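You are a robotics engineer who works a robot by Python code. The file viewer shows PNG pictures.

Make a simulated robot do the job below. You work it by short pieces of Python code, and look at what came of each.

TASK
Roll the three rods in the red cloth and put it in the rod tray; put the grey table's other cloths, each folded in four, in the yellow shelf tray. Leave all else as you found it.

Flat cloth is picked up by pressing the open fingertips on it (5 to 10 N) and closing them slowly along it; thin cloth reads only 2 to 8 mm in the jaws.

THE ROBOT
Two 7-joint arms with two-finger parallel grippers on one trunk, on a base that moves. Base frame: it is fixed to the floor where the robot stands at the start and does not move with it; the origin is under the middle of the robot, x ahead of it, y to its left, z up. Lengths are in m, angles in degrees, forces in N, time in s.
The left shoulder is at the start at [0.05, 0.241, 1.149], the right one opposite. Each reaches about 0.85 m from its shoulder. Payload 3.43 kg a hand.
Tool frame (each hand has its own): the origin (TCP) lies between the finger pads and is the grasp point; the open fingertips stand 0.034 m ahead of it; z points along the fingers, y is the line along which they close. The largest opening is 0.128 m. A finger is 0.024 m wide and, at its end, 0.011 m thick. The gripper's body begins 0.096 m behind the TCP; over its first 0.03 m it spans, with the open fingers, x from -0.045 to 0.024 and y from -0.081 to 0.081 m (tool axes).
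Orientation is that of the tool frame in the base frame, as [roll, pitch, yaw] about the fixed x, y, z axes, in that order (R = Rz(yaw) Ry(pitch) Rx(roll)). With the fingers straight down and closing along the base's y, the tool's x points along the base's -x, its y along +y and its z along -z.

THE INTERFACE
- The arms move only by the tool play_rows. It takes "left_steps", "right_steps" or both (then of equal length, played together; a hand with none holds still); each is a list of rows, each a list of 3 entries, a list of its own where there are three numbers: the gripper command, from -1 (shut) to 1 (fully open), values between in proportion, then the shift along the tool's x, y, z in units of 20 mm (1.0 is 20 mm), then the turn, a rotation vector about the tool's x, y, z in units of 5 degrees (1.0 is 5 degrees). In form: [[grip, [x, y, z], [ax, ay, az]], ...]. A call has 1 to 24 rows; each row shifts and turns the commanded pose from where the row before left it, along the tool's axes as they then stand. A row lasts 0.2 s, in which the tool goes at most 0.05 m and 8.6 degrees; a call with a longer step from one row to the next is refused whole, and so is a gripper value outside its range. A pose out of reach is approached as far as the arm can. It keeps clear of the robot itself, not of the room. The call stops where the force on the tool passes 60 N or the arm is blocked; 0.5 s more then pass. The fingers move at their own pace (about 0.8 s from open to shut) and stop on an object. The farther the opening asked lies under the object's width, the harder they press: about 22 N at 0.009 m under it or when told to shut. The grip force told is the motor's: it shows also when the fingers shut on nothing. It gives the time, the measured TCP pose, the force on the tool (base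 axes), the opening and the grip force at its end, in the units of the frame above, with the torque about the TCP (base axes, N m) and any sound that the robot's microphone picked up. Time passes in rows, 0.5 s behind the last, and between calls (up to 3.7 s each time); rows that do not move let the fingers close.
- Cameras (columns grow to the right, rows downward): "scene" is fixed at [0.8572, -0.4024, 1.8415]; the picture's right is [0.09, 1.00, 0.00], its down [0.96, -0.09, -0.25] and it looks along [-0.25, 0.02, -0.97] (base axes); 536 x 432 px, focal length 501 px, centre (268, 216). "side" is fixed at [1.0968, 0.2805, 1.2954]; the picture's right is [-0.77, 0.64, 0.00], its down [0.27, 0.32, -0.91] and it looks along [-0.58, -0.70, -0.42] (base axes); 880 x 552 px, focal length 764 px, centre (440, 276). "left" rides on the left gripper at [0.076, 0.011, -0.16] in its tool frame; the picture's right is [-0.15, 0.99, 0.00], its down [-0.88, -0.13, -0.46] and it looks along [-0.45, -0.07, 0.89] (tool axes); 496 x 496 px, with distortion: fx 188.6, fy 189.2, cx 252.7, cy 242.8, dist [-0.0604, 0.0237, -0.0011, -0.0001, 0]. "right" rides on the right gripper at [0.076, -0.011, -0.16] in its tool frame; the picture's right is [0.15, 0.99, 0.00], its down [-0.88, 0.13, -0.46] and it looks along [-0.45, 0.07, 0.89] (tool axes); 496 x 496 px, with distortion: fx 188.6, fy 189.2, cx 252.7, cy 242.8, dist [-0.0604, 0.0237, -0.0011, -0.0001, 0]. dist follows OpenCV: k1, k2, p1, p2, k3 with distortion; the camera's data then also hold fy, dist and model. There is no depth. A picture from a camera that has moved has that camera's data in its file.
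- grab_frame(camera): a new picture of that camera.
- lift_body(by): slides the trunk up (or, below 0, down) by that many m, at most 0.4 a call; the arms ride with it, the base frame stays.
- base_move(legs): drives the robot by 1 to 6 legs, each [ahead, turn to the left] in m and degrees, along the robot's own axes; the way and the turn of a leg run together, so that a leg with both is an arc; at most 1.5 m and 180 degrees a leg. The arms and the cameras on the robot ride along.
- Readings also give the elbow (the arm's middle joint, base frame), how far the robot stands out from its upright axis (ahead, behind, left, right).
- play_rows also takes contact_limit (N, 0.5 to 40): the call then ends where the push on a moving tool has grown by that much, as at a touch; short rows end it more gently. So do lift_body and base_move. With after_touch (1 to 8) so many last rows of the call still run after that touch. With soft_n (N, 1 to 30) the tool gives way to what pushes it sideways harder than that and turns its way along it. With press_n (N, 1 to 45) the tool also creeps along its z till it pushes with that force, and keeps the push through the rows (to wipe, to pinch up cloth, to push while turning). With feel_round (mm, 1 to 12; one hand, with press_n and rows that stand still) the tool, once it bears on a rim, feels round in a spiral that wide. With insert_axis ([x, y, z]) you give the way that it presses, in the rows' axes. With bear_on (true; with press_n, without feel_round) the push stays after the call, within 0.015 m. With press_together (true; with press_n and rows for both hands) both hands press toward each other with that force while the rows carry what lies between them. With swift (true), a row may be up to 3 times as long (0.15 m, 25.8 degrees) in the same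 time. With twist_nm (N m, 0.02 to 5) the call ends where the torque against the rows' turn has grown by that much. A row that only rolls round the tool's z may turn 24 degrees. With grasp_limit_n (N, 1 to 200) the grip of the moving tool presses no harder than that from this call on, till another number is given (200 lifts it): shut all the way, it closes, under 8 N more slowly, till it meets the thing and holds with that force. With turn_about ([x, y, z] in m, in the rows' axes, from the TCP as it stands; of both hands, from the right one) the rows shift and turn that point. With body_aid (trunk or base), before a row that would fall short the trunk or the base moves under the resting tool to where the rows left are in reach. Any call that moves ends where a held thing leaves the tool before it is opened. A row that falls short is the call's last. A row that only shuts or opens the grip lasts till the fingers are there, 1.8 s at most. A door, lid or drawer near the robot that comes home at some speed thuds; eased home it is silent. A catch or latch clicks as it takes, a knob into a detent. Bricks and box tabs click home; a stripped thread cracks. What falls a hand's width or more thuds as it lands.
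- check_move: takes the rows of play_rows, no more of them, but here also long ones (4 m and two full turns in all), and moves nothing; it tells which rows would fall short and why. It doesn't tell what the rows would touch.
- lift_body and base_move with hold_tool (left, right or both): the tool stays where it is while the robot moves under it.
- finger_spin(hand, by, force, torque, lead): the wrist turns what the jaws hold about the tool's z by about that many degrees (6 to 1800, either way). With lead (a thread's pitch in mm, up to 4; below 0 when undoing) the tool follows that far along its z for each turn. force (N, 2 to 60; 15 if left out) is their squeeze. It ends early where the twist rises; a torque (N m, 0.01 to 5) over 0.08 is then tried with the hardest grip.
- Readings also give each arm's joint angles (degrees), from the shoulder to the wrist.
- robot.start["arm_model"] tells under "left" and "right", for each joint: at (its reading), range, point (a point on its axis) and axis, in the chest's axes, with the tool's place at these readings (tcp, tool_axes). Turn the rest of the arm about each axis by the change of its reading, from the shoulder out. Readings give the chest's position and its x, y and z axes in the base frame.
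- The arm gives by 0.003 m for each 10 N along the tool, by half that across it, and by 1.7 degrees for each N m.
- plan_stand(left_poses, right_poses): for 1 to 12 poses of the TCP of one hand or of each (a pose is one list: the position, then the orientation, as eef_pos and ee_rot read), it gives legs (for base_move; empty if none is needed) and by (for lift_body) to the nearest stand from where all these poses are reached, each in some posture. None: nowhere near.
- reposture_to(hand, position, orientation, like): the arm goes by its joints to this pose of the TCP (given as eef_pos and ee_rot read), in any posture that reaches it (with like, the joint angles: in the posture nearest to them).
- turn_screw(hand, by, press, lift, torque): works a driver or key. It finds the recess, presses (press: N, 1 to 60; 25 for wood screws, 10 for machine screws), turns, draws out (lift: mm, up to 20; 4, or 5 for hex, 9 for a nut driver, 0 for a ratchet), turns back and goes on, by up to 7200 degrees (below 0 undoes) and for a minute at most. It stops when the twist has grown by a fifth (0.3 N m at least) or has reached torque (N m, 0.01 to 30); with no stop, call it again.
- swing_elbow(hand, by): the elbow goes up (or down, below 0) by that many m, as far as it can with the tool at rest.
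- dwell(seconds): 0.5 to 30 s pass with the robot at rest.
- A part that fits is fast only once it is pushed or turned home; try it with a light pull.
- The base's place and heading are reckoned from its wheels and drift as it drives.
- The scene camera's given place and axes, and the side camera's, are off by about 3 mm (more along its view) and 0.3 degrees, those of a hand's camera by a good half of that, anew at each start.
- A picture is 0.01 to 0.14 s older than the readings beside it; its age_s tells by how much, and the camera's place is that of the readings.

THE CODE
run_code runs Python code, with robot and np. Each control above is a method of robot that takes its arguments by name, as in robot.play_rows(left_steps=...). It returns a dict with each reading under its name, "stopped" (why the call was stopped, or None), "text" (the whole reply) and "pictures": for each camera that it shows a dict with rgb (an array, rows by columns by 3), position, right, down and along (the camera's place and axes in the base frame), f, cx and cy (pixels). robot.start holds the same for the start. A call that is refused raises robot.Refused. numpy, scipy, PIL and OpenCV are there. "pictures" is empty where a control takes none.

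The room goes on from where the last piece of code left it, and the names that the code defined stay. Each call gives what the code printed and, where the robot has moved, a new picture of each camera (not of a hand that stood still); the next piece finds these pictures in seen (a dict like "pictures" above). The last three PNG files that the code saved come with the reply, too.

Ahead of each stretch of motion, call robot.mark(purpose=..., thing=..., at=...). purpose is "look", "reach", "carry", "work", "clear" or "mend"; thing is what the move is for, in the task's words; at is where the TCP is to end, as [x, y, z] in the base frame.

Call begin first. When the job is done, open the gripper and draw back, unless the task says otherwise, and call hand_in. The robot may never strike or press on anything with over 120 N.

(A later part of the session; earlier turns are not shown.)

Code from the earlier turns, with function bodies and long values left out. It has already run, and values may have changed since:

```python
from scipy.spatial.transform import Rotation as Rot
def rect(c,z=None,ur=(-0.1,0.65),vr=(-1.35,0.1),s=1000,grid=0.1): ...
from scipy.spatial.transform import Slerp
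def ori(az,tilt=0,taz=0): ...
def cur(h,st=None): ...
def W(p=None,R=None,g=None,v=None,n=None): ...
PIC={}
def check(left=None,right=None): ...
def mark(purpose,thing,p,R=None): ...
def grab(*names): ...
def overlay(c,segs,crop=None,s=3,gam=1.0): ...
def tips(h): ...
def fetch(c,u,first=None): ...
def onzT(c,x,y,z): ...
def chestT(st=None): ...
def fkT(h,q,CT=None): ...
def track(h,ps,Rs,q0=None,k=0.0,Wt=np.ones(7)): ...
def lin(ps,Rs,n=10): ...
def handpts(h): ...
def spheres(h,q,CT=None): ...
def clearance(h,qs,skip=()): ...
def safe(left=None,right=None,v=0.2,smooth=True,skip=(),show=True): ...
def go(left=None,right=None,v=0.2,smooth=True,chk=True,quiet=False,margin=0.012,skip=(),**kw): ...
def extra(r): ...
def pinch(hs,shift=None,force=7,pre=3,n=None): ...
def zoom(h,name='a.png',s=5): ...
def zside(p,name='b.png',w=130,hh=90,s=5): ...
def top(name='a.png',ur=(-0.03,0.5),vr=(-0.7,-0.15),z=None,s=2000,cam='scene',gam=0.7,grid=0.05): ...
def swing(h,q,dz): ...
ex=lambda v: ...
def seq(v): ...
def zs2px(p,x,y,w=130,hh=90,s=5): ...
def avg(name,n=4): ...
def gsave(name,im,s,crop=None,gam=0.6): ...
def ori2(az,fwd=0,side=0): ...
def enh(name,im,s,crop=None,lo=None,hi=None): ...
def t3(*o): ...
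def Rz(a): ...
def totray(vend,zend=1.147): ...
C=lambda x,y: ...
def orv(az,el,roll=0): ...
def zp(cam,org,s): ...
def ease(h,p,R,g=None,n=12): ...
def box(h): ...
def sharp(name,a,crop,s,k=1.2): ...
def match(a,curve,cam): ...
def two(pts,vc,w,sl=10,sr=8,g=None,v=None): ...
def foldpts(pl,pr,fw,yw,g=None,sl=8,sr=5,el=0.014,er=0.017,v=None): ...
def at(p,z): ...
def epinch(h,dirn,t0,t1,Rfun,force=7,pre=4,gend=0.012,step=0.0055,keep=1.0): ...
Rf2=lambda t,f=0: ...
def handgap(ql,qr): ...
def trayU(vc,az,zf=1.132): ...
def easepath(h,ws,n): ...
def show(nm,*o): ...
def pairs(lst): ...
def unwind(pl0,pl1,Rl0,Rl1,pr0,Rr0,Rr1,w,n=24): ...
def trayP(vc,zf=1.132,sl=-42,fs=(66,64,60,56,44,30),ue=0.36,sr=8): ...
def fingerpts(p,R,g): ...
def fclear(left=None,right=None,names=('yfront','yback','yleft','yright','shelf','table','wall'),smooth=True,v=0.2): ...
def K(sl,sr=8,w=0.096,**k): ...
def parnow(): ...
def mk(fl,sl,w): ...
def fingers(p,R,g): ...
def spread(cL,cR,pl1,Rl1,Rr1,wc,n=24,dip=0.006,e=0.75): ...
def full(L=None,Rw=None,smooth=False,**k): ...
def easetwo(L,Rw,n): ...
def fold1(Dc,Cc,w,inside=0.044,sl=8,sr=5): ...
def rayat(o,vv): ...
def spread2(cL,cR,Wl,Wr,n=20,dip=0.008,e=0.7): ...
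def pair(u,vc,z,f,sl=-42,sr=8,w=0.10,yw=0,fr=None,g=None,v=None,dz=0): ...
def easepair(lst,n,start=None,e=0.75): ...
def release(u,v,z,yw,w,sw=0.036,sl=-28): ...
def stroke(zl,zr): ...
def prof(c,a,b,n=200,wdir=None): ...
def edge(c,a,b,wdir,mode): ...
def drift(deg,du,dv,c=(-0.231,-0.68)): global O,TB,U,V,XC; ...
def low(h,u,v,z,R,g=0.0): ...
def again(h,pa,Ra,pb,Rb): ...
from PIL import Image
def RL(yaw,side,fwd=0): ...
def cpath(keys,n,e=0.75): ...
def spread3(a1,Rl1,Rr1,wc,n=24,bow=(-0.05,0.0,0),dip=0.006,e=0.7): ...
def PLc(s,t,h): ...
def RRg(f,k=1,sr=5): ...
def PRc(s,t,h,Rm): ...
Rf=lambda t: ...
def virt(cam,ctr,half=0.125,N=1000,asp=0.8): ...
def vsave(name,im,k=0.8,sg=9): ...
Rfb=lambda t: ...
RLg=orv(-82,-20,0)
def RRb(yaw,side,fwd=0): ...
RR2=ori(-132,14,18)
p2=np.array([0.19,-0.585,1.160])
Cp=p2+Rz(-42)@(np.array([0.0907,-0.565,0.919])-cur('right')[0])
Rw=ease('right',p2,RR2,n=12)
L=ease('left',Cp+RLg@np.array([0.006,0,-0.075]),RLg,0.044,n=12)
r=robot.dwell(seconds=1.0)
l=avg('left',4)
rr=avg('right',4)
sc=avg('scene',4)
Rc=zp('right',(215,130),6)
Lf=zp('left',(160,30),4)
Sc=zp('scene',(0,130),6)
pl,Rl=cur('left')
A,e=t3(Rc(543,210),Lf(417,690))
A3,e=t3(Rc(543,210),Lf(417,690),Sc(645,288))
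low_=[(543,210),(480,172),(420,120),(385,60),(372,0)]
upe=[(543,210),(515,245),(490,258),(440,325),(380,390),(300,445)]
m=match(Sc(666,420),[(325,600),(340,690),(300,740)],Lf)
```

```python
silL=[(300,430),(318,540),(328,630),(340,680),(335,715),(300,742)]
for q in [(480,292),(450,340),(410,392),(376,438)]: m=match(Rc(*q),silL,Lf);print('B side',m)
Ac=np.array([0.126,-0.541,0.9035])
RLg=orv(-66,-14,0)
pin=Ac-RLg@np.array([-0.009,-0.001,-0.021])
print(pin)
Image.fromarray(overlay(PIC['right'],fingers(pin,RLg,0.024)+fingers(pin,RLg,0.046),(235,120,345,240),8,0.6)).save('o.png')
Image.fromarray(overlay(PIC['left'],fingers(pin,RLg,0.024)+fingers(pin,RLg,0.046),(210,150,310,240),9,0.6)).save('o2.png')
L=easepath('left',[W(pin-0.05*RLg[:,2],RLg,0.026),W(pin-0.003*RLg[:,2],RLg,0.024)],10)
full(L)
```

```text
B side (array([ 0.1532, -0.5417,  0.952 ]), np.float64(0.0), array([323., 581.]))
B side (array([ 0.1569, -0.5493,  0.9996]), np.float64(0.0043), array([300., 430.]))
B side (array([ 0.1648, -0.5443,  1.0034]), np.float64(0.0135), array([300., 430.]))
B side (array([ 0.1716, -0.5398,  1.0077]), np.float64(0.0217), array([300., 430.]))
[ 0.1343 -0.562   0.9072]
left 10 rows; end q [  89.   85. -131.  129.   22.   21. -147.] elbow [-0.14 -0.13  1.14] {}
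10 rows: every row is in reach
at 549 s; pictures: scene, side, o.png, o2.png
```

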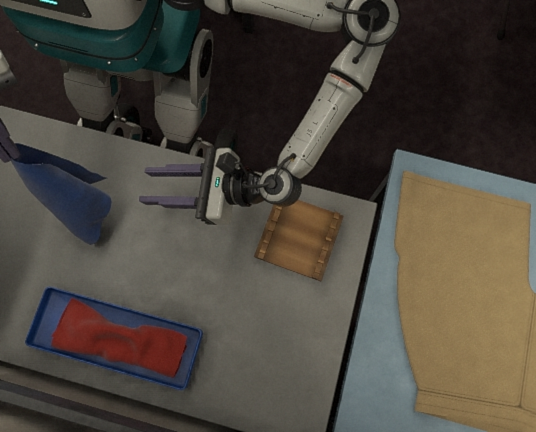

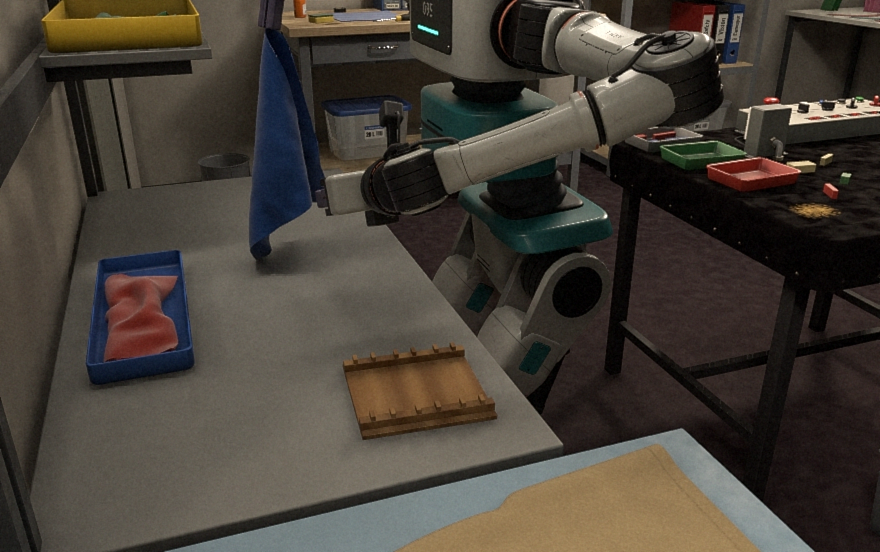

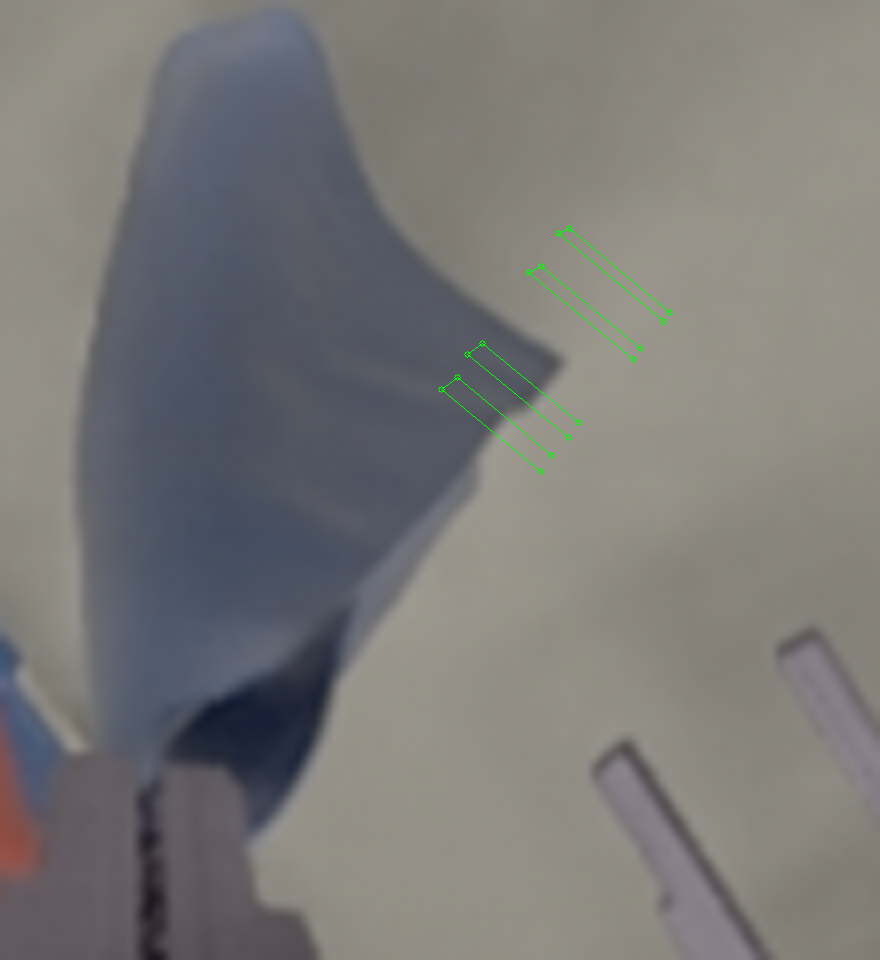

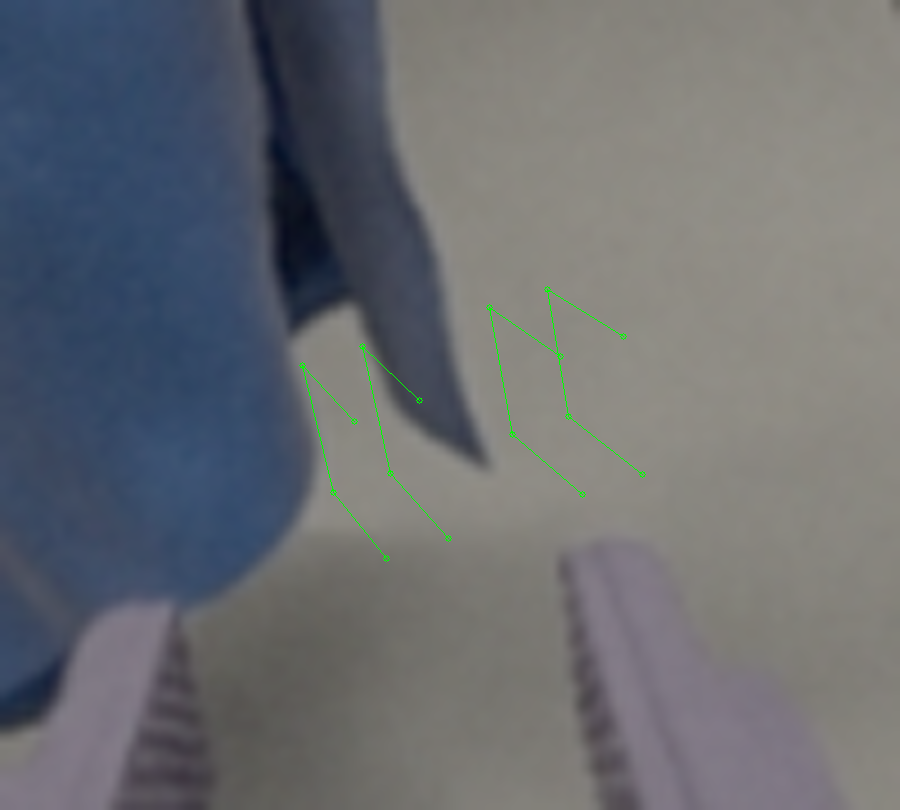

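```python
RLg=orv(-67,-17,0)
pin=Ac-RLg@np.array([-0.009,-0.0005,-0.021])
L=easepath('left',[W(pin-0.052*RLg[:,2],RLg,0.025),W(pin-0.003*RLg[:,2],RLg,0.024)],11)+[W(pin,None,0.014,n=1),W(None,None,0.0,n=1)]
full(L)
mark('reach','blue cloth',pin,RLg)
r=go(L,smooth=False)
l=avg('left',4);rr=avg('right',4);sc=avg('scene',4)
gsave('r.png',rr,7,(230,110,360,250),0.6)
gsave('l.png',l,6,(180,120,320,270),0.6)
gsave('sc.png',sc,6,(0,130,180,280),0.6)
```

```text
left 13 rows; end q [  86.   85. -125.  130.   10.   18. -133.] elbow [-0.14 -0.13  1.14] {}
13 rows: every row is in reach
left tip [ 0.135  -0.5628  0.9064] z [ 0.37 -0.88 -0.29] x [ 0.12 -0.27  0.96] gap 0.002 gf 22.0 F [-1.5  1.5  2.6] q [86.9, 84.8, -125.3, 130.2, 8.4, 17.5, -131.0] elb [-0.14 -0.13  1.14]
at 552 s; pictures: scene, left, side, r.png, l.png, sc.png
```

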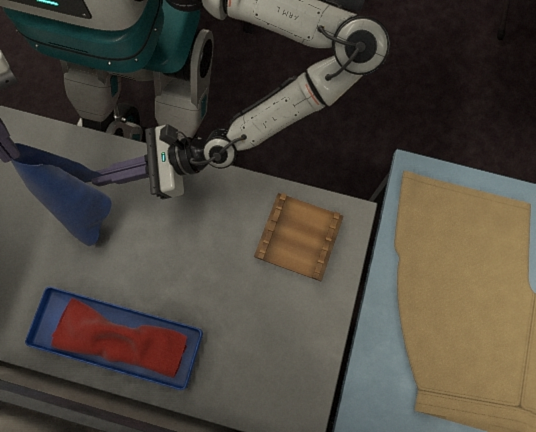

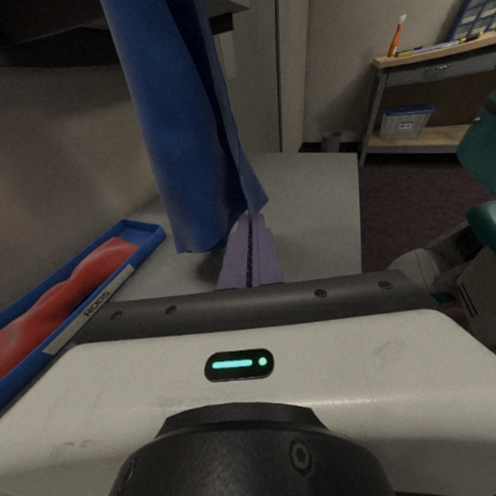

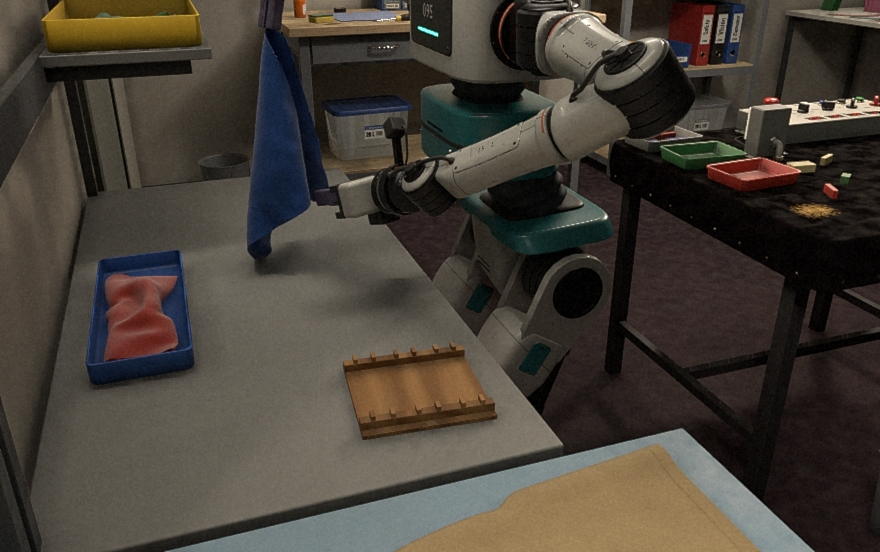

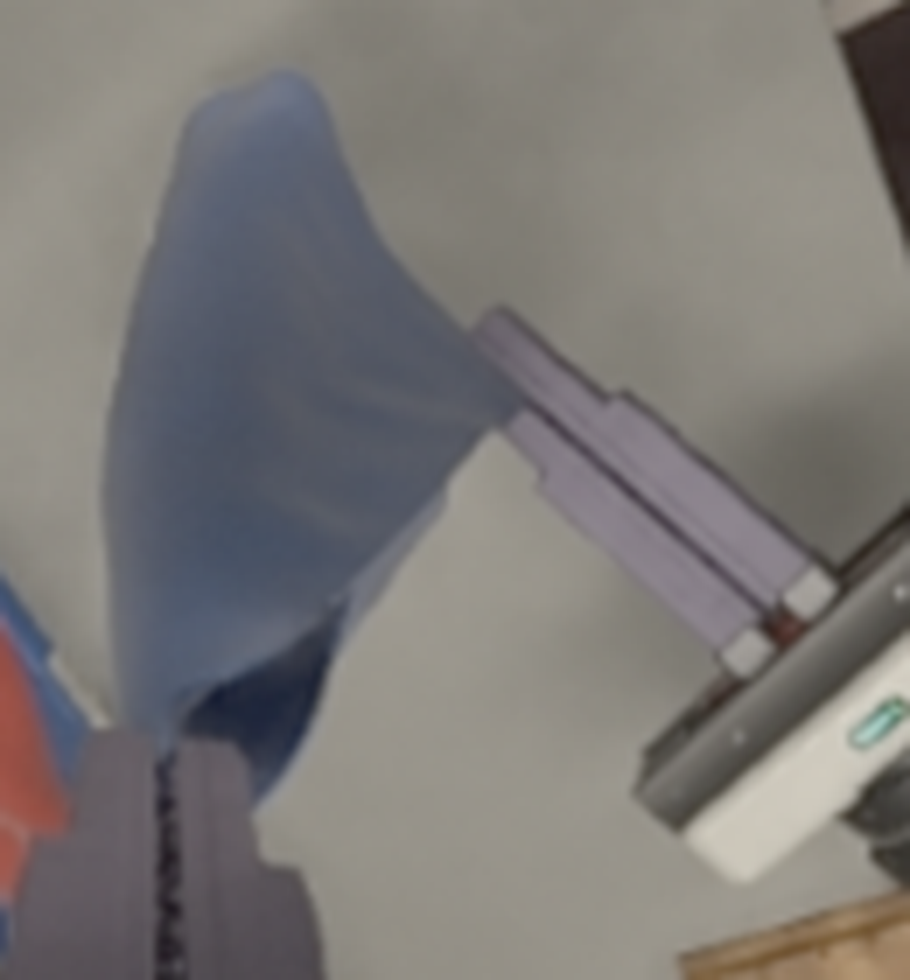

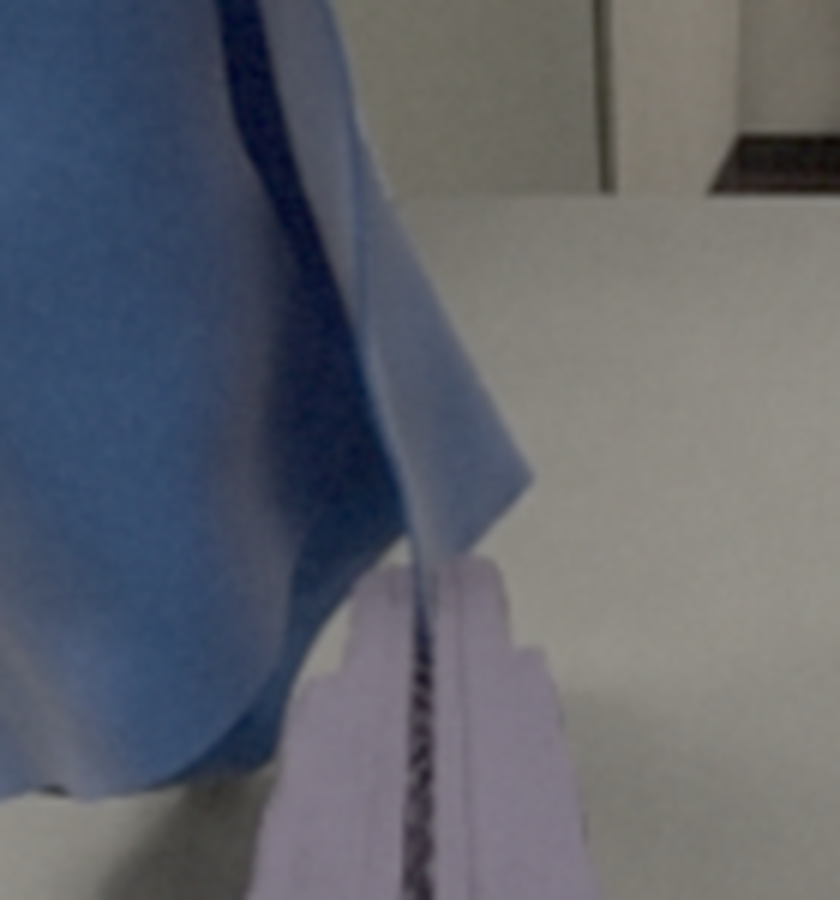

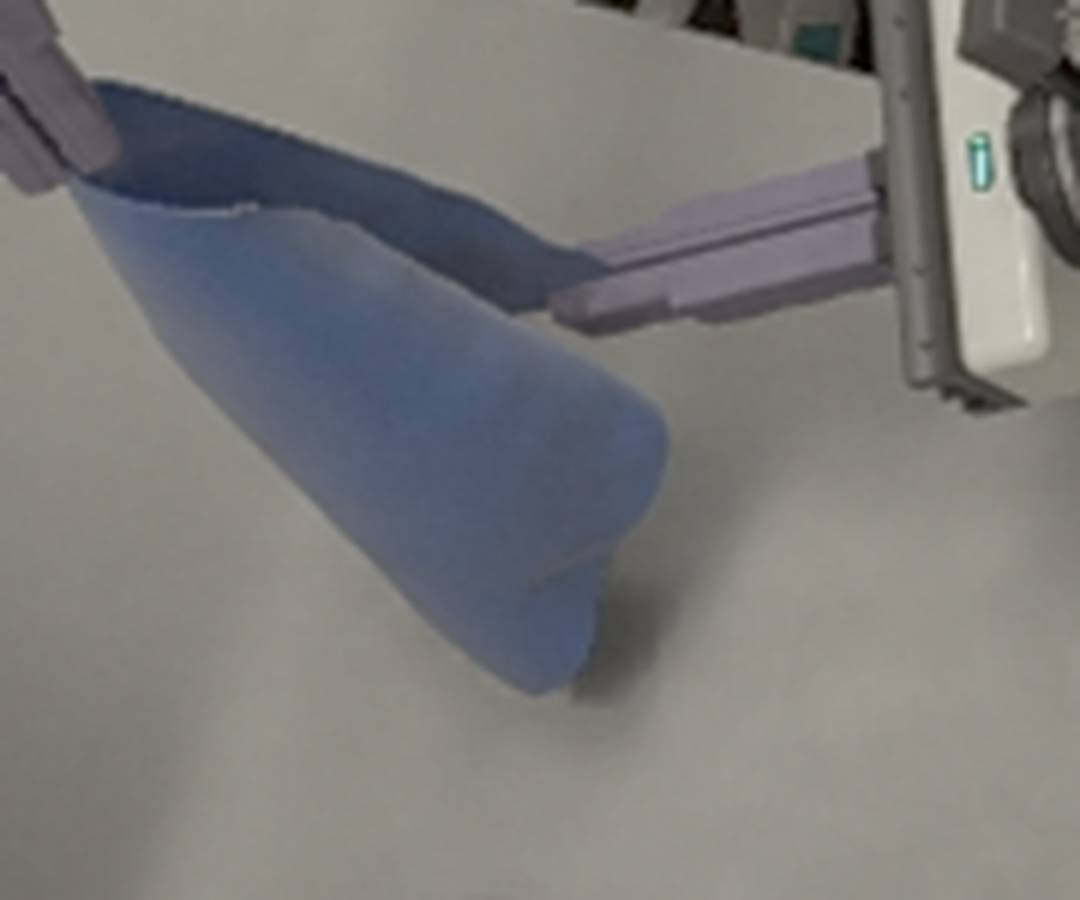

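```python
cL=np.array([-0.009,0,-0.021]);cR=np.array([0.013,0,-0.003])
def spread4(a1,b1,Rl1,Rr1,n=24,dip=0.008,e=0.7,bow=(0,0,0)):
    (pl0,Rl0),(pr0,Rr0_)=cur('left'),cur('right');a0=pl0+Rl0@cL;b0=pr0+Rr0_@cR;a1=np.array(a1);b1=np.array(b1)
    s=np.arange(1,n+1)/n;s=np.clip(s-np.sin(2*np.pi*s)/(2*np.pi)*e,0,1);d0=a0-b0;d1=a1-b1;l0,l1=np.linalg.norm(d0),np.linalg.norm(d1);L=[];Rw=[]
    sl=Slerp([0,1],Rot.from_matrix([Rl0,Rl1]));sr=Slerp([0,1],Rot.from_matrix([Rr0_,Rr1]))
    ax=np.cross(d0,d1);ang=np.arctan2(np.linalg.norm(ax),d0@d1);ax/=np.linalg.norm(ax);print('corner distance',l0.round(3),l1.round(3))
    for a in s:
        P=b0+(b1-b0)*a+np.array(bow)*np.sin(np.pi*a);d=Rot.from_rotvec(ax*ang*a).apply(d0/l0)*(l0*(1-a)+l1*a-dip*np.sin(np.pi*a))
        Rl=sl(a).as_matrix();Rr_=sr(a).as_matrix();L.append(W(P+d-Rl@cL,Rl,n=1));Rw.append(W(P-Rr_@cR,Rr_,n=1))
    return L,Rw
UN=0.122;vl=-0.292;vr=-0.549
Rs_=RRb(-12,42)
L,Rw=spread4((UN,vl,1.118),(UN-0.035,vr,1.085),ori2(-90,0,8),Rs_)
full(L,Rw)
lay=[(0.012,1.084,1),(0.041,1.062,5),(0.078,1.025,10),(0.114,0.981,15),(0.14,0.945,18),(0.10,0.93,20),(0.06,0.885,20),(0.04,0.84,18)]
L2=[W(np.array((UN+du,vl,z))-ori2(-90,f,8)@cL,ori2(-90,f,8),n=2) for du,z,f in lay]
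R2=[W(np.array((UN+du-0.04,vr,max(z-0.04,0.818)))-Rs_@cR,Rs_,n=2) for du,z,f in lay]
safe(L+L2,Rw+R2,smooth=False);t=check([L[7],L[15],L[-1]]+L2,[Rw[7],Rw[15],Rw[-1]]+R2)
```

```text
corner distance 0.267 0.261
left 24 rows; end q [133.  68. -99. 109. -70. 115. -48.] elbow [-0.08 -0.16  1.24] {}
right 24 rows; end q [ 131.   23. -102.  121.  113.  -36.  109.] elbow [ 0.04 -1.02  1.34] {}
24 rows: every row is in reach
handgap 0.147
left 40 rows; end q [  98.   82. -115.  130. -120.   71.  -35.] elbow [-0.12 -0.13  1.15] {}
right 40 rows; end q [  91.   18. -117.  115.   49.  -29.  133.] elbow [ 0.12 -1.    1.14] {'shelf': (0.022, 33, 'hand'), 'bracket': (0.051, 33, 'hand'), 'table': (0.059, 39, 'hand'), 'yfront': (0.034, 33, 'hand'), 'yleft': (0.049, 33, 'hand')}
every row is in reach
at 552 s; pictures: scene, side
```

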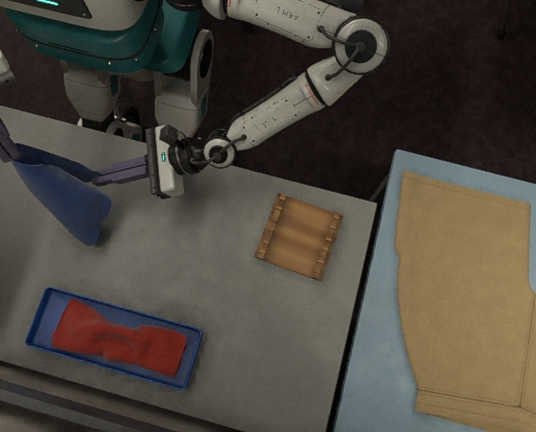

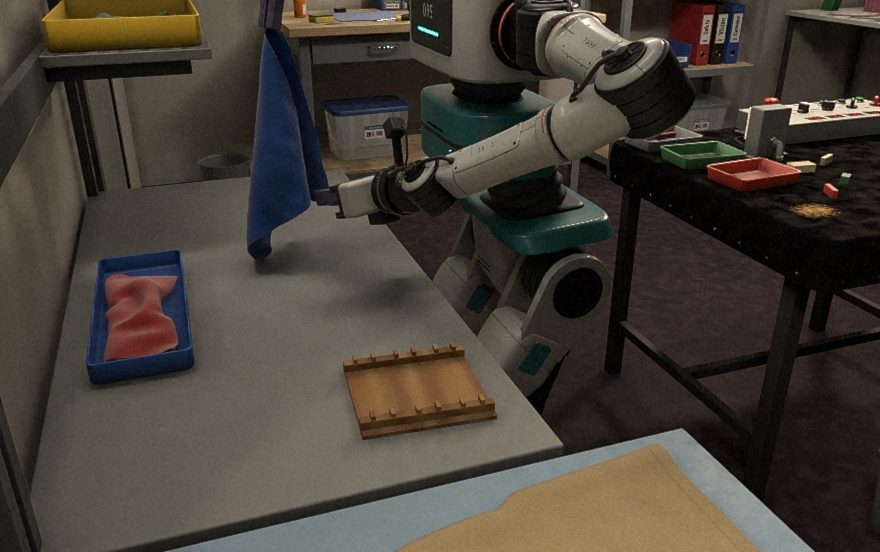

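```python
L,Rw=spread4((UN,vl,1.118),(UN-0.035,vr,1.085),ori2(-90,0,3),Rs_)
full(L,Rw)
mark('work','blue cloth',L[-1]['p'],L[-1]['R'])
r=go(L,Rw,smooth=False)
a=avg('side');l=avg('left');rr=avg('right');sc=avg('scene')
gsave('s.png',a,3,(260,20,500,330),0.6)
gsave('sc.png',sc,5,(40,120,260,260),0.6)
gsave('h.png',np.hstack([l,rr]),1.5,None,0.6)
```

```text
corner distance 0.267 0.261
left 24 rows; end q [127.  71. -92. 107. -69. 115. -49.] elbow [-0.09 -0.15  1.22] {}
right 24 rows; end q [ 131.   23. -102.  121.  113.  -36.  109.] elbow [ 0.04 -1.02  1.34] {}
24 rows: every row is in reach
handgap 0.166
left tip [ 0.1199 -0.2995  1.0963] z [ 0.    0.05 -1.  ] x [ 0.01 -1.   -0.05] gap 0.002 gf 21.6 F [-0.1 -0.1  0.5] q [139.9, 70.7, -107.0, 108.3, -66.9, 115.1, -50.3] elb [-0.1  -0.15  1.24]
right tip [ 0.1012 -0.5497  1.0824] z [ 0.14  0.65 -0.74] x [-0.98  0.21 -0.  ] gap 0.0017 gf 22.0 F [-0.6 -0.4 -0.7] q [143.1, 19.2, -113.6, 120.5, 129.8, -25.6, 96.8] elb [ 0.01 -1.    1.38]
at 558 s; pictures: scene, right, left, side, s.png, sc.png, h.png
```

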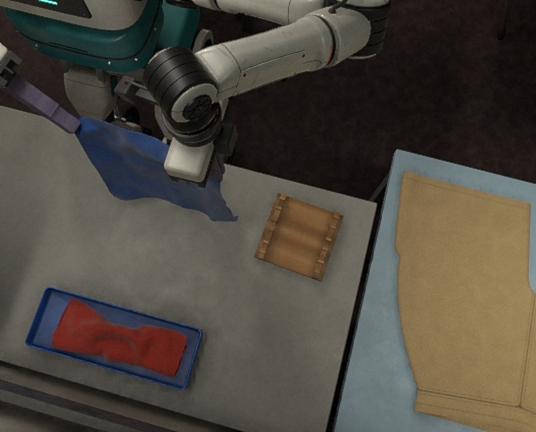

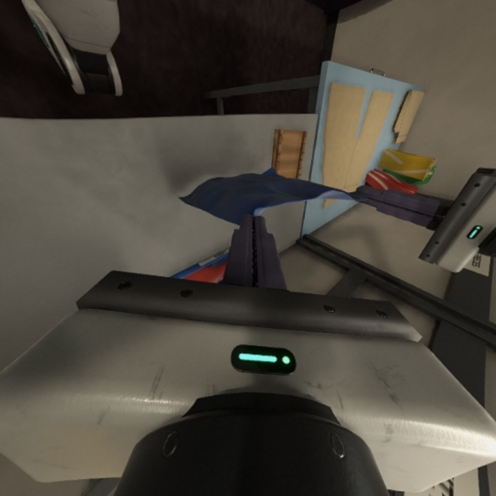

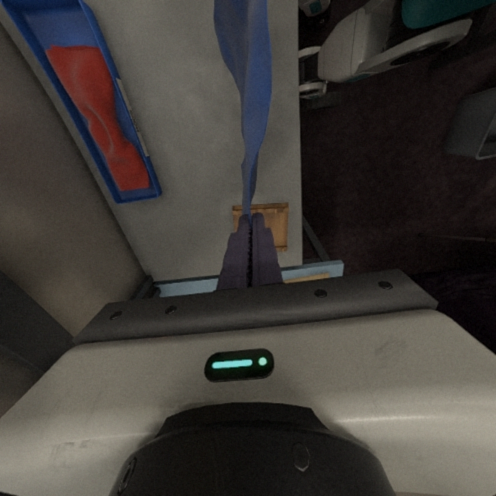

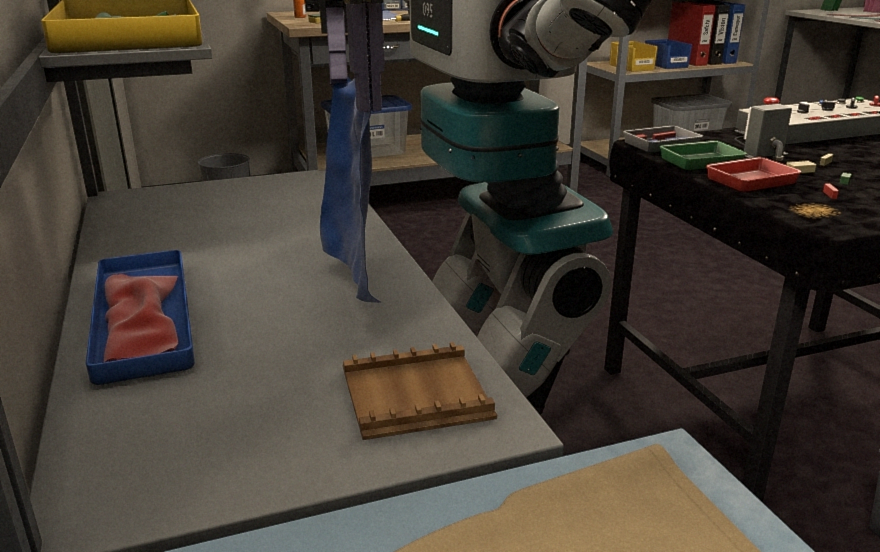

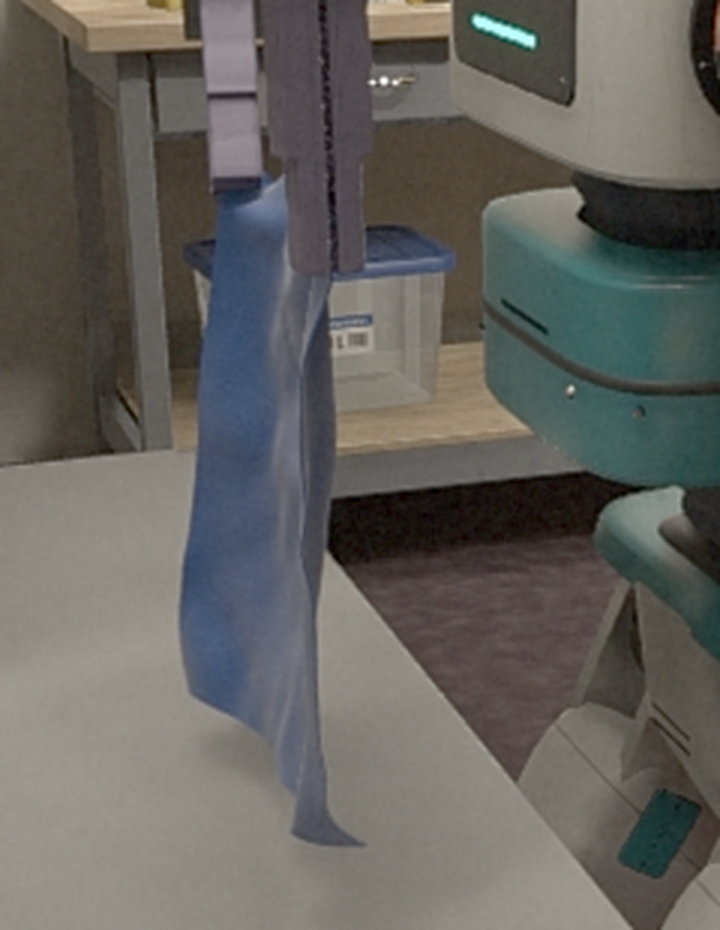

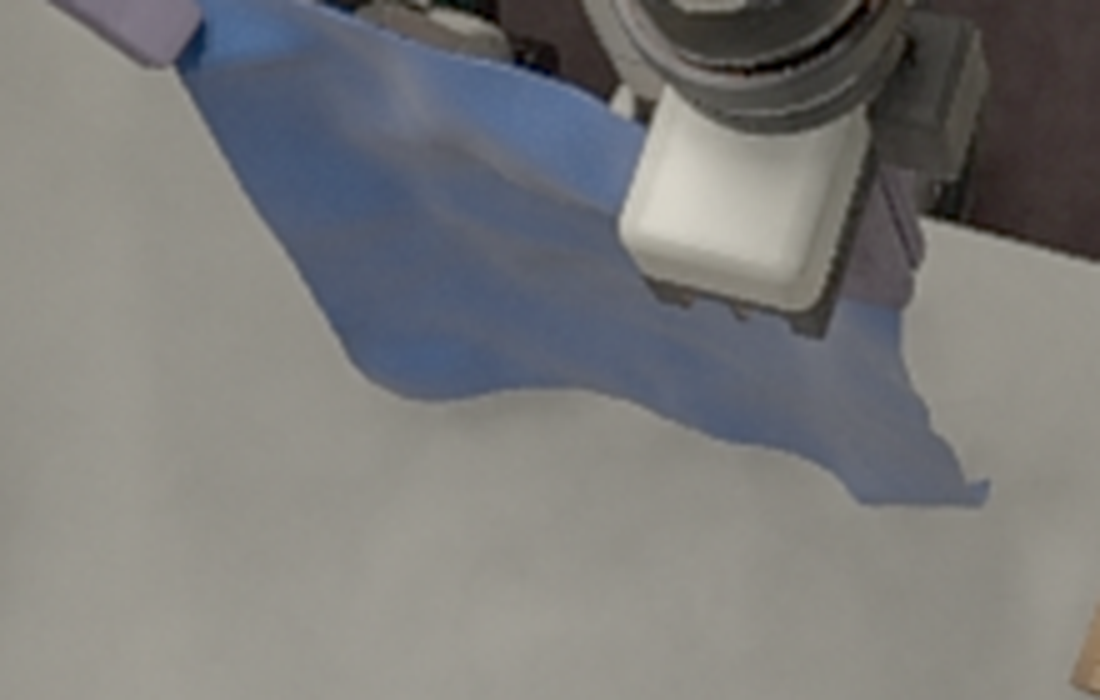

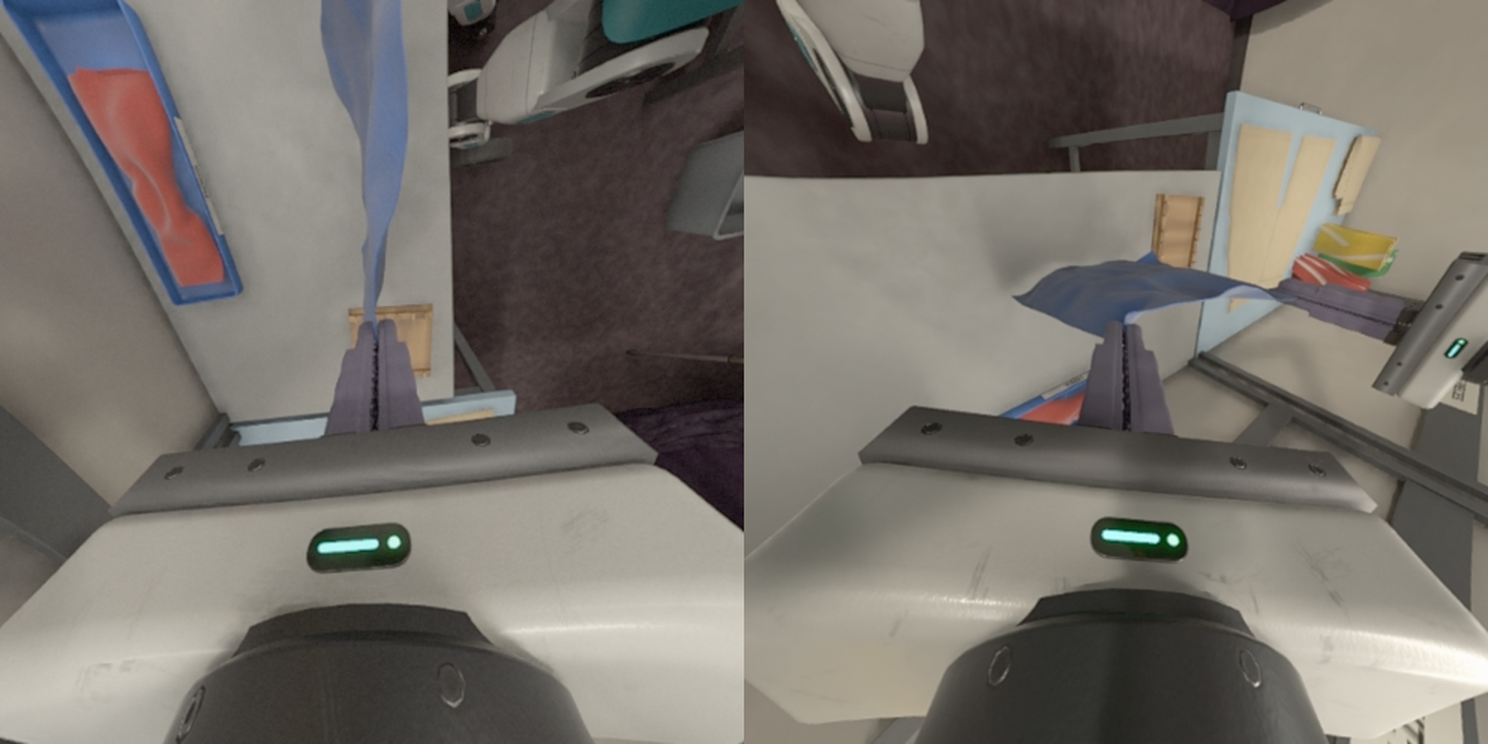

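```python
Sc=zp('scene',(40,120),5);Sd=zp('side',(260,20),3)
print('LL',t3(Sc(990,480),Sd(367,845)),t3(Sc(990,480),Sd(367,845),('right',273,168)))
edge=[(350,360),(380,388),(430,403),(520,388),(600,393),(720,440),(800,455),(862,503),(980,505)]
for q in [(190,692),(230,715),(268,740),(285,785),(292,832)]: print(q,match(Sd(*q),edge,Sc))
print('LR',match(('right',179,198),[(180,70),(290,255),(350,360),(380,388),(430,403)],Sc),match(('right',179,198),[(200,400),(182,620),(190,692),(230,715)],Sd))
```

```text
LL (array([ 0.1199, -0.2752,  0.8529]), np.float64(0.0012)) (array([ 0.1221, -0.274 ,  0.8553]), np.float64(0.0033))
(190, 692) (array([ 0.1436, -0.5404,  0.822 ]), np.float64(0.0), array([380., 388.]))
(230, 715) (array([ 0.133 , -0.4906,  0.8274]), np.float64(0.0004), array([495., 392.]))
(268, 740) (array([ 0.1229, -0.4471,  0.8304]), np.float64(0.0), array([600., 393.]))
(285, 785) (array([ 0.1297, -0.3815,  0.836 ]), np.float64(0.0001), array([742., 444.]))
(292, 832) (array([ 0.1092, -0.4651,  0.7689]), np.float64(0.0001), array([600., 393.]))
LR (array([ 0.1203, -0.5593,  0.9022]), np.float64(0.0), array([295., 265.])) (array([ 0.1448, -0.5373,  0.8383]), np.float64(0.0002), array([187., 666.]))
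at 558 s; pictures: none, as the robot has not moved
```

```python
lay=[(0.008,1.088,1,-0.042,-0.012,-12),(0.036,1.06,5,-0.043,-0.010,-13),(0.074,1.022,10,-0.041,-0.011,-16),(0.111,0.978,15,-0.037,-0.013,-19),(0.138,0.938,18,-0.033,-0.015,-21)]
keys=[((UN+du,vl-0.002,z),ori2(-90,f,3+f/4),(UN+du+dr,vr-0.004,z+dz),RRb(yw_,42)) for du,z,f,dr,dz,yw_ in lay]
L,Rw=cpath(keys,17)
full(L,Rw)
mark('work','blue cloth',L[-1]['p'],L[-1]['R'])
r=go(L,Rw,smooth=False,margin=0.022)
a=avg('side');sc=avg('scene');l=avg('left');rr=avg('right')
gsave('s.png',a,3,(180,120,460,360),0.6)
gsave('t.png',np.hstack([rect(PIC[c],ur=(0.04,0.34),vr=(-0.62,-0.22),s=1900,grid=0.05) for c in ('left','right')]),1,None,0.6)
gsave('t2.png',rect(PIC['scene'],ur=(0.04,0.34),vr=(-0.62,-0.22),s=1900,grid=0.05),1,None,0.6)
```

```text
corner distances [0.261 0.262 0.262 0.262 0.263 0.263 0.263 0.263 0.262 0.262 0.262 0.262 0.262 0.262 0.262 0.262 0.262]
left 17 rows; end q [ 111.   68. -112.  111. -101.   77.  -46.] elbow [-0.06 -0.16  1.19] {}
right 17 rows; end q [ 124.    6. -135.  104.  110.   -6.  105.] elbow [ 0.08 -0.94  1.31] {'shelf': (0.029, 16, 'hand'), 'bracket': (0.057, 16, 'hand'), 'yfront': (0.044, 16, 'hand'), 'yleft': (0.044, 16, 'hand')}
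17 rows: every row is in reach
handgap 0.134
left tip [ 0.267  -0.3009  0.9176] z [ 0.31  0.13 -0.94] x [ 0.03 -0.99 -0.12] gap 0.002 gf 21.7 F [-0.4 -1.  -0.5] q [115.6, 67.4, -116.8, 110.7, -100.0, 75.6, -45.5] elb [-0.06 -0.16  1.2 ]
right tip [ 0.2395 -0.5551  0.9205] z [ 0.24  0.63 -0.74] x [-0.93  0.36 -0.  ] gap 0.0017 gf 21.6 F [-1.8 -0.5 -0.6] q [125.7, 4.4, -137.2, 104.6, 115.6, -3.8, 100.7] elb [ 0.08 -0.93  1.32]
at 562 s; pictures: scene, right, left, side, s.png, t.png, t2.png
```

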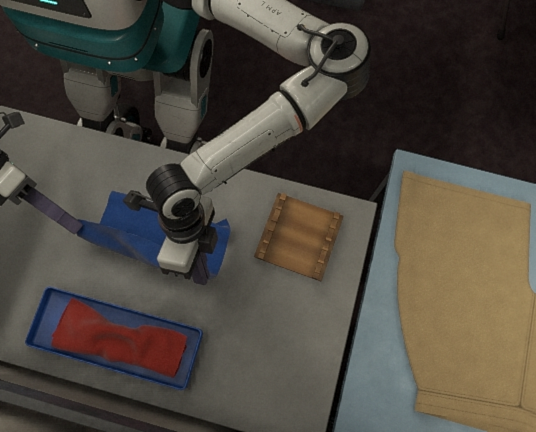

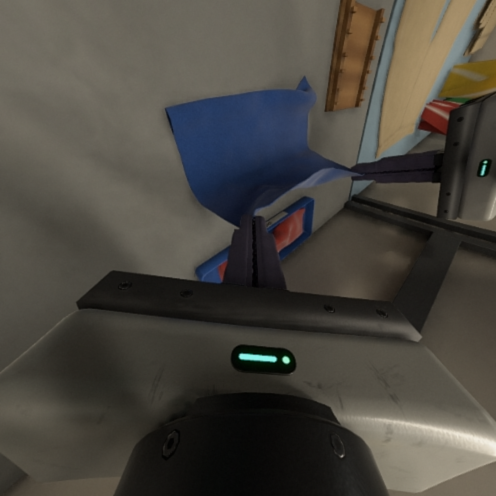

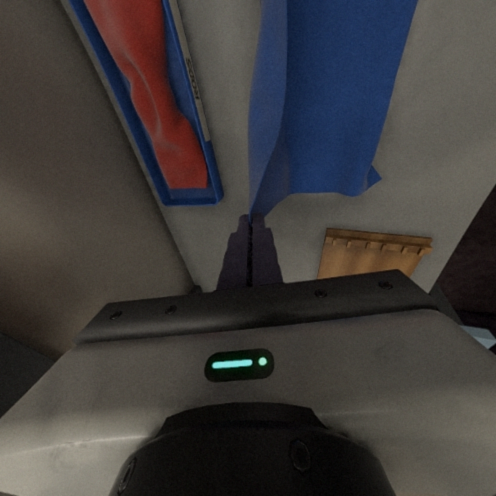

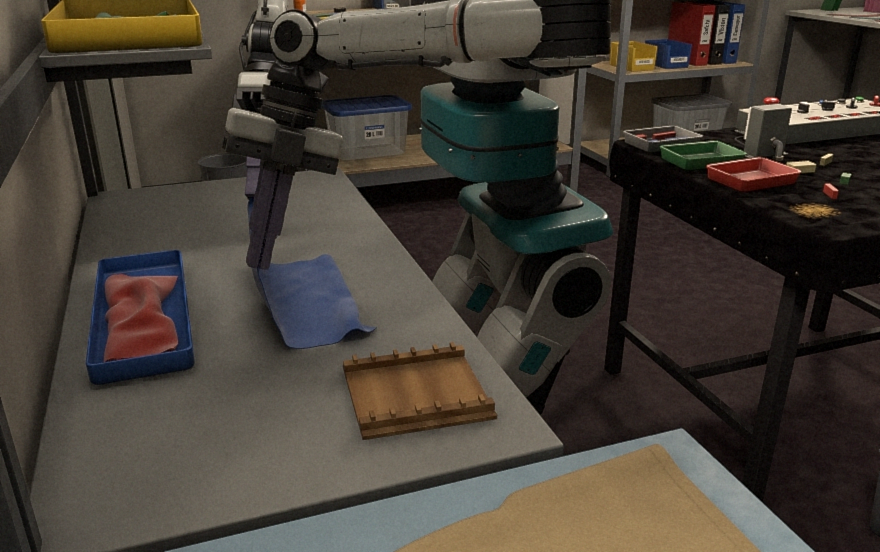

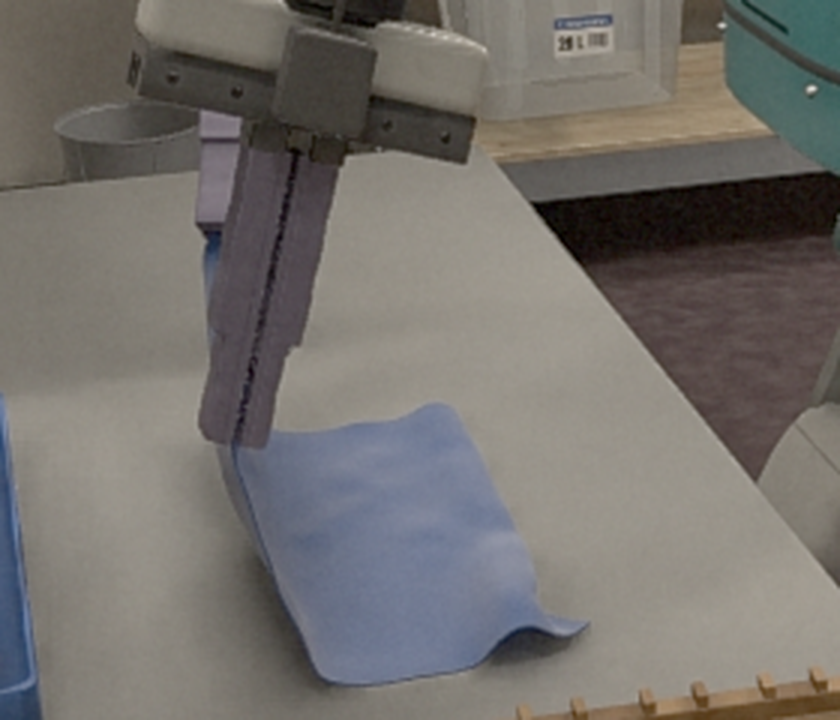

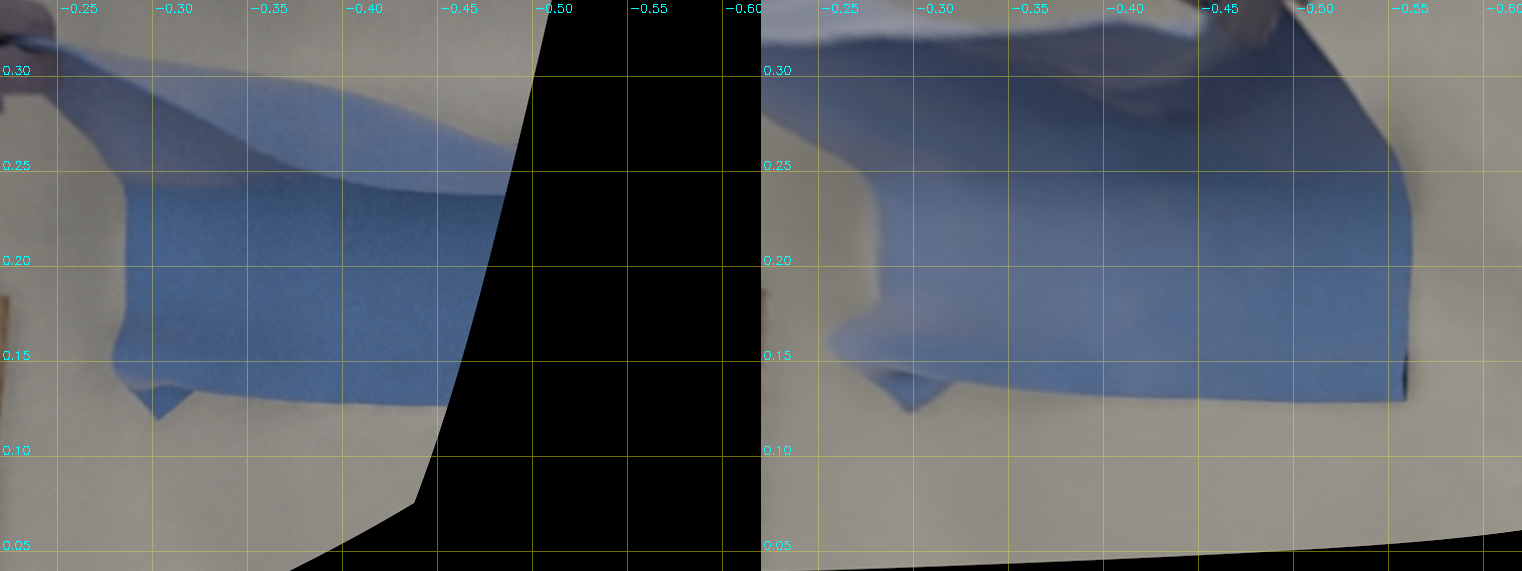

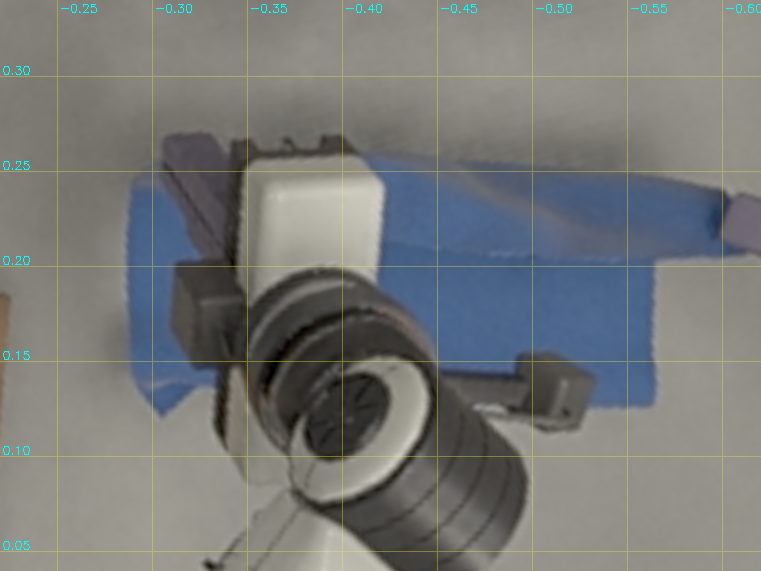

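```python
rr=avg('right',10);a=avg('side',8)
gsave('r.png',rr,14,(152,90,212,150),0.5)
gsave('s.png',a,16,(295,245,350,285),0.5)
```

```text
at 562 s; pictures: r.png, s.png
```

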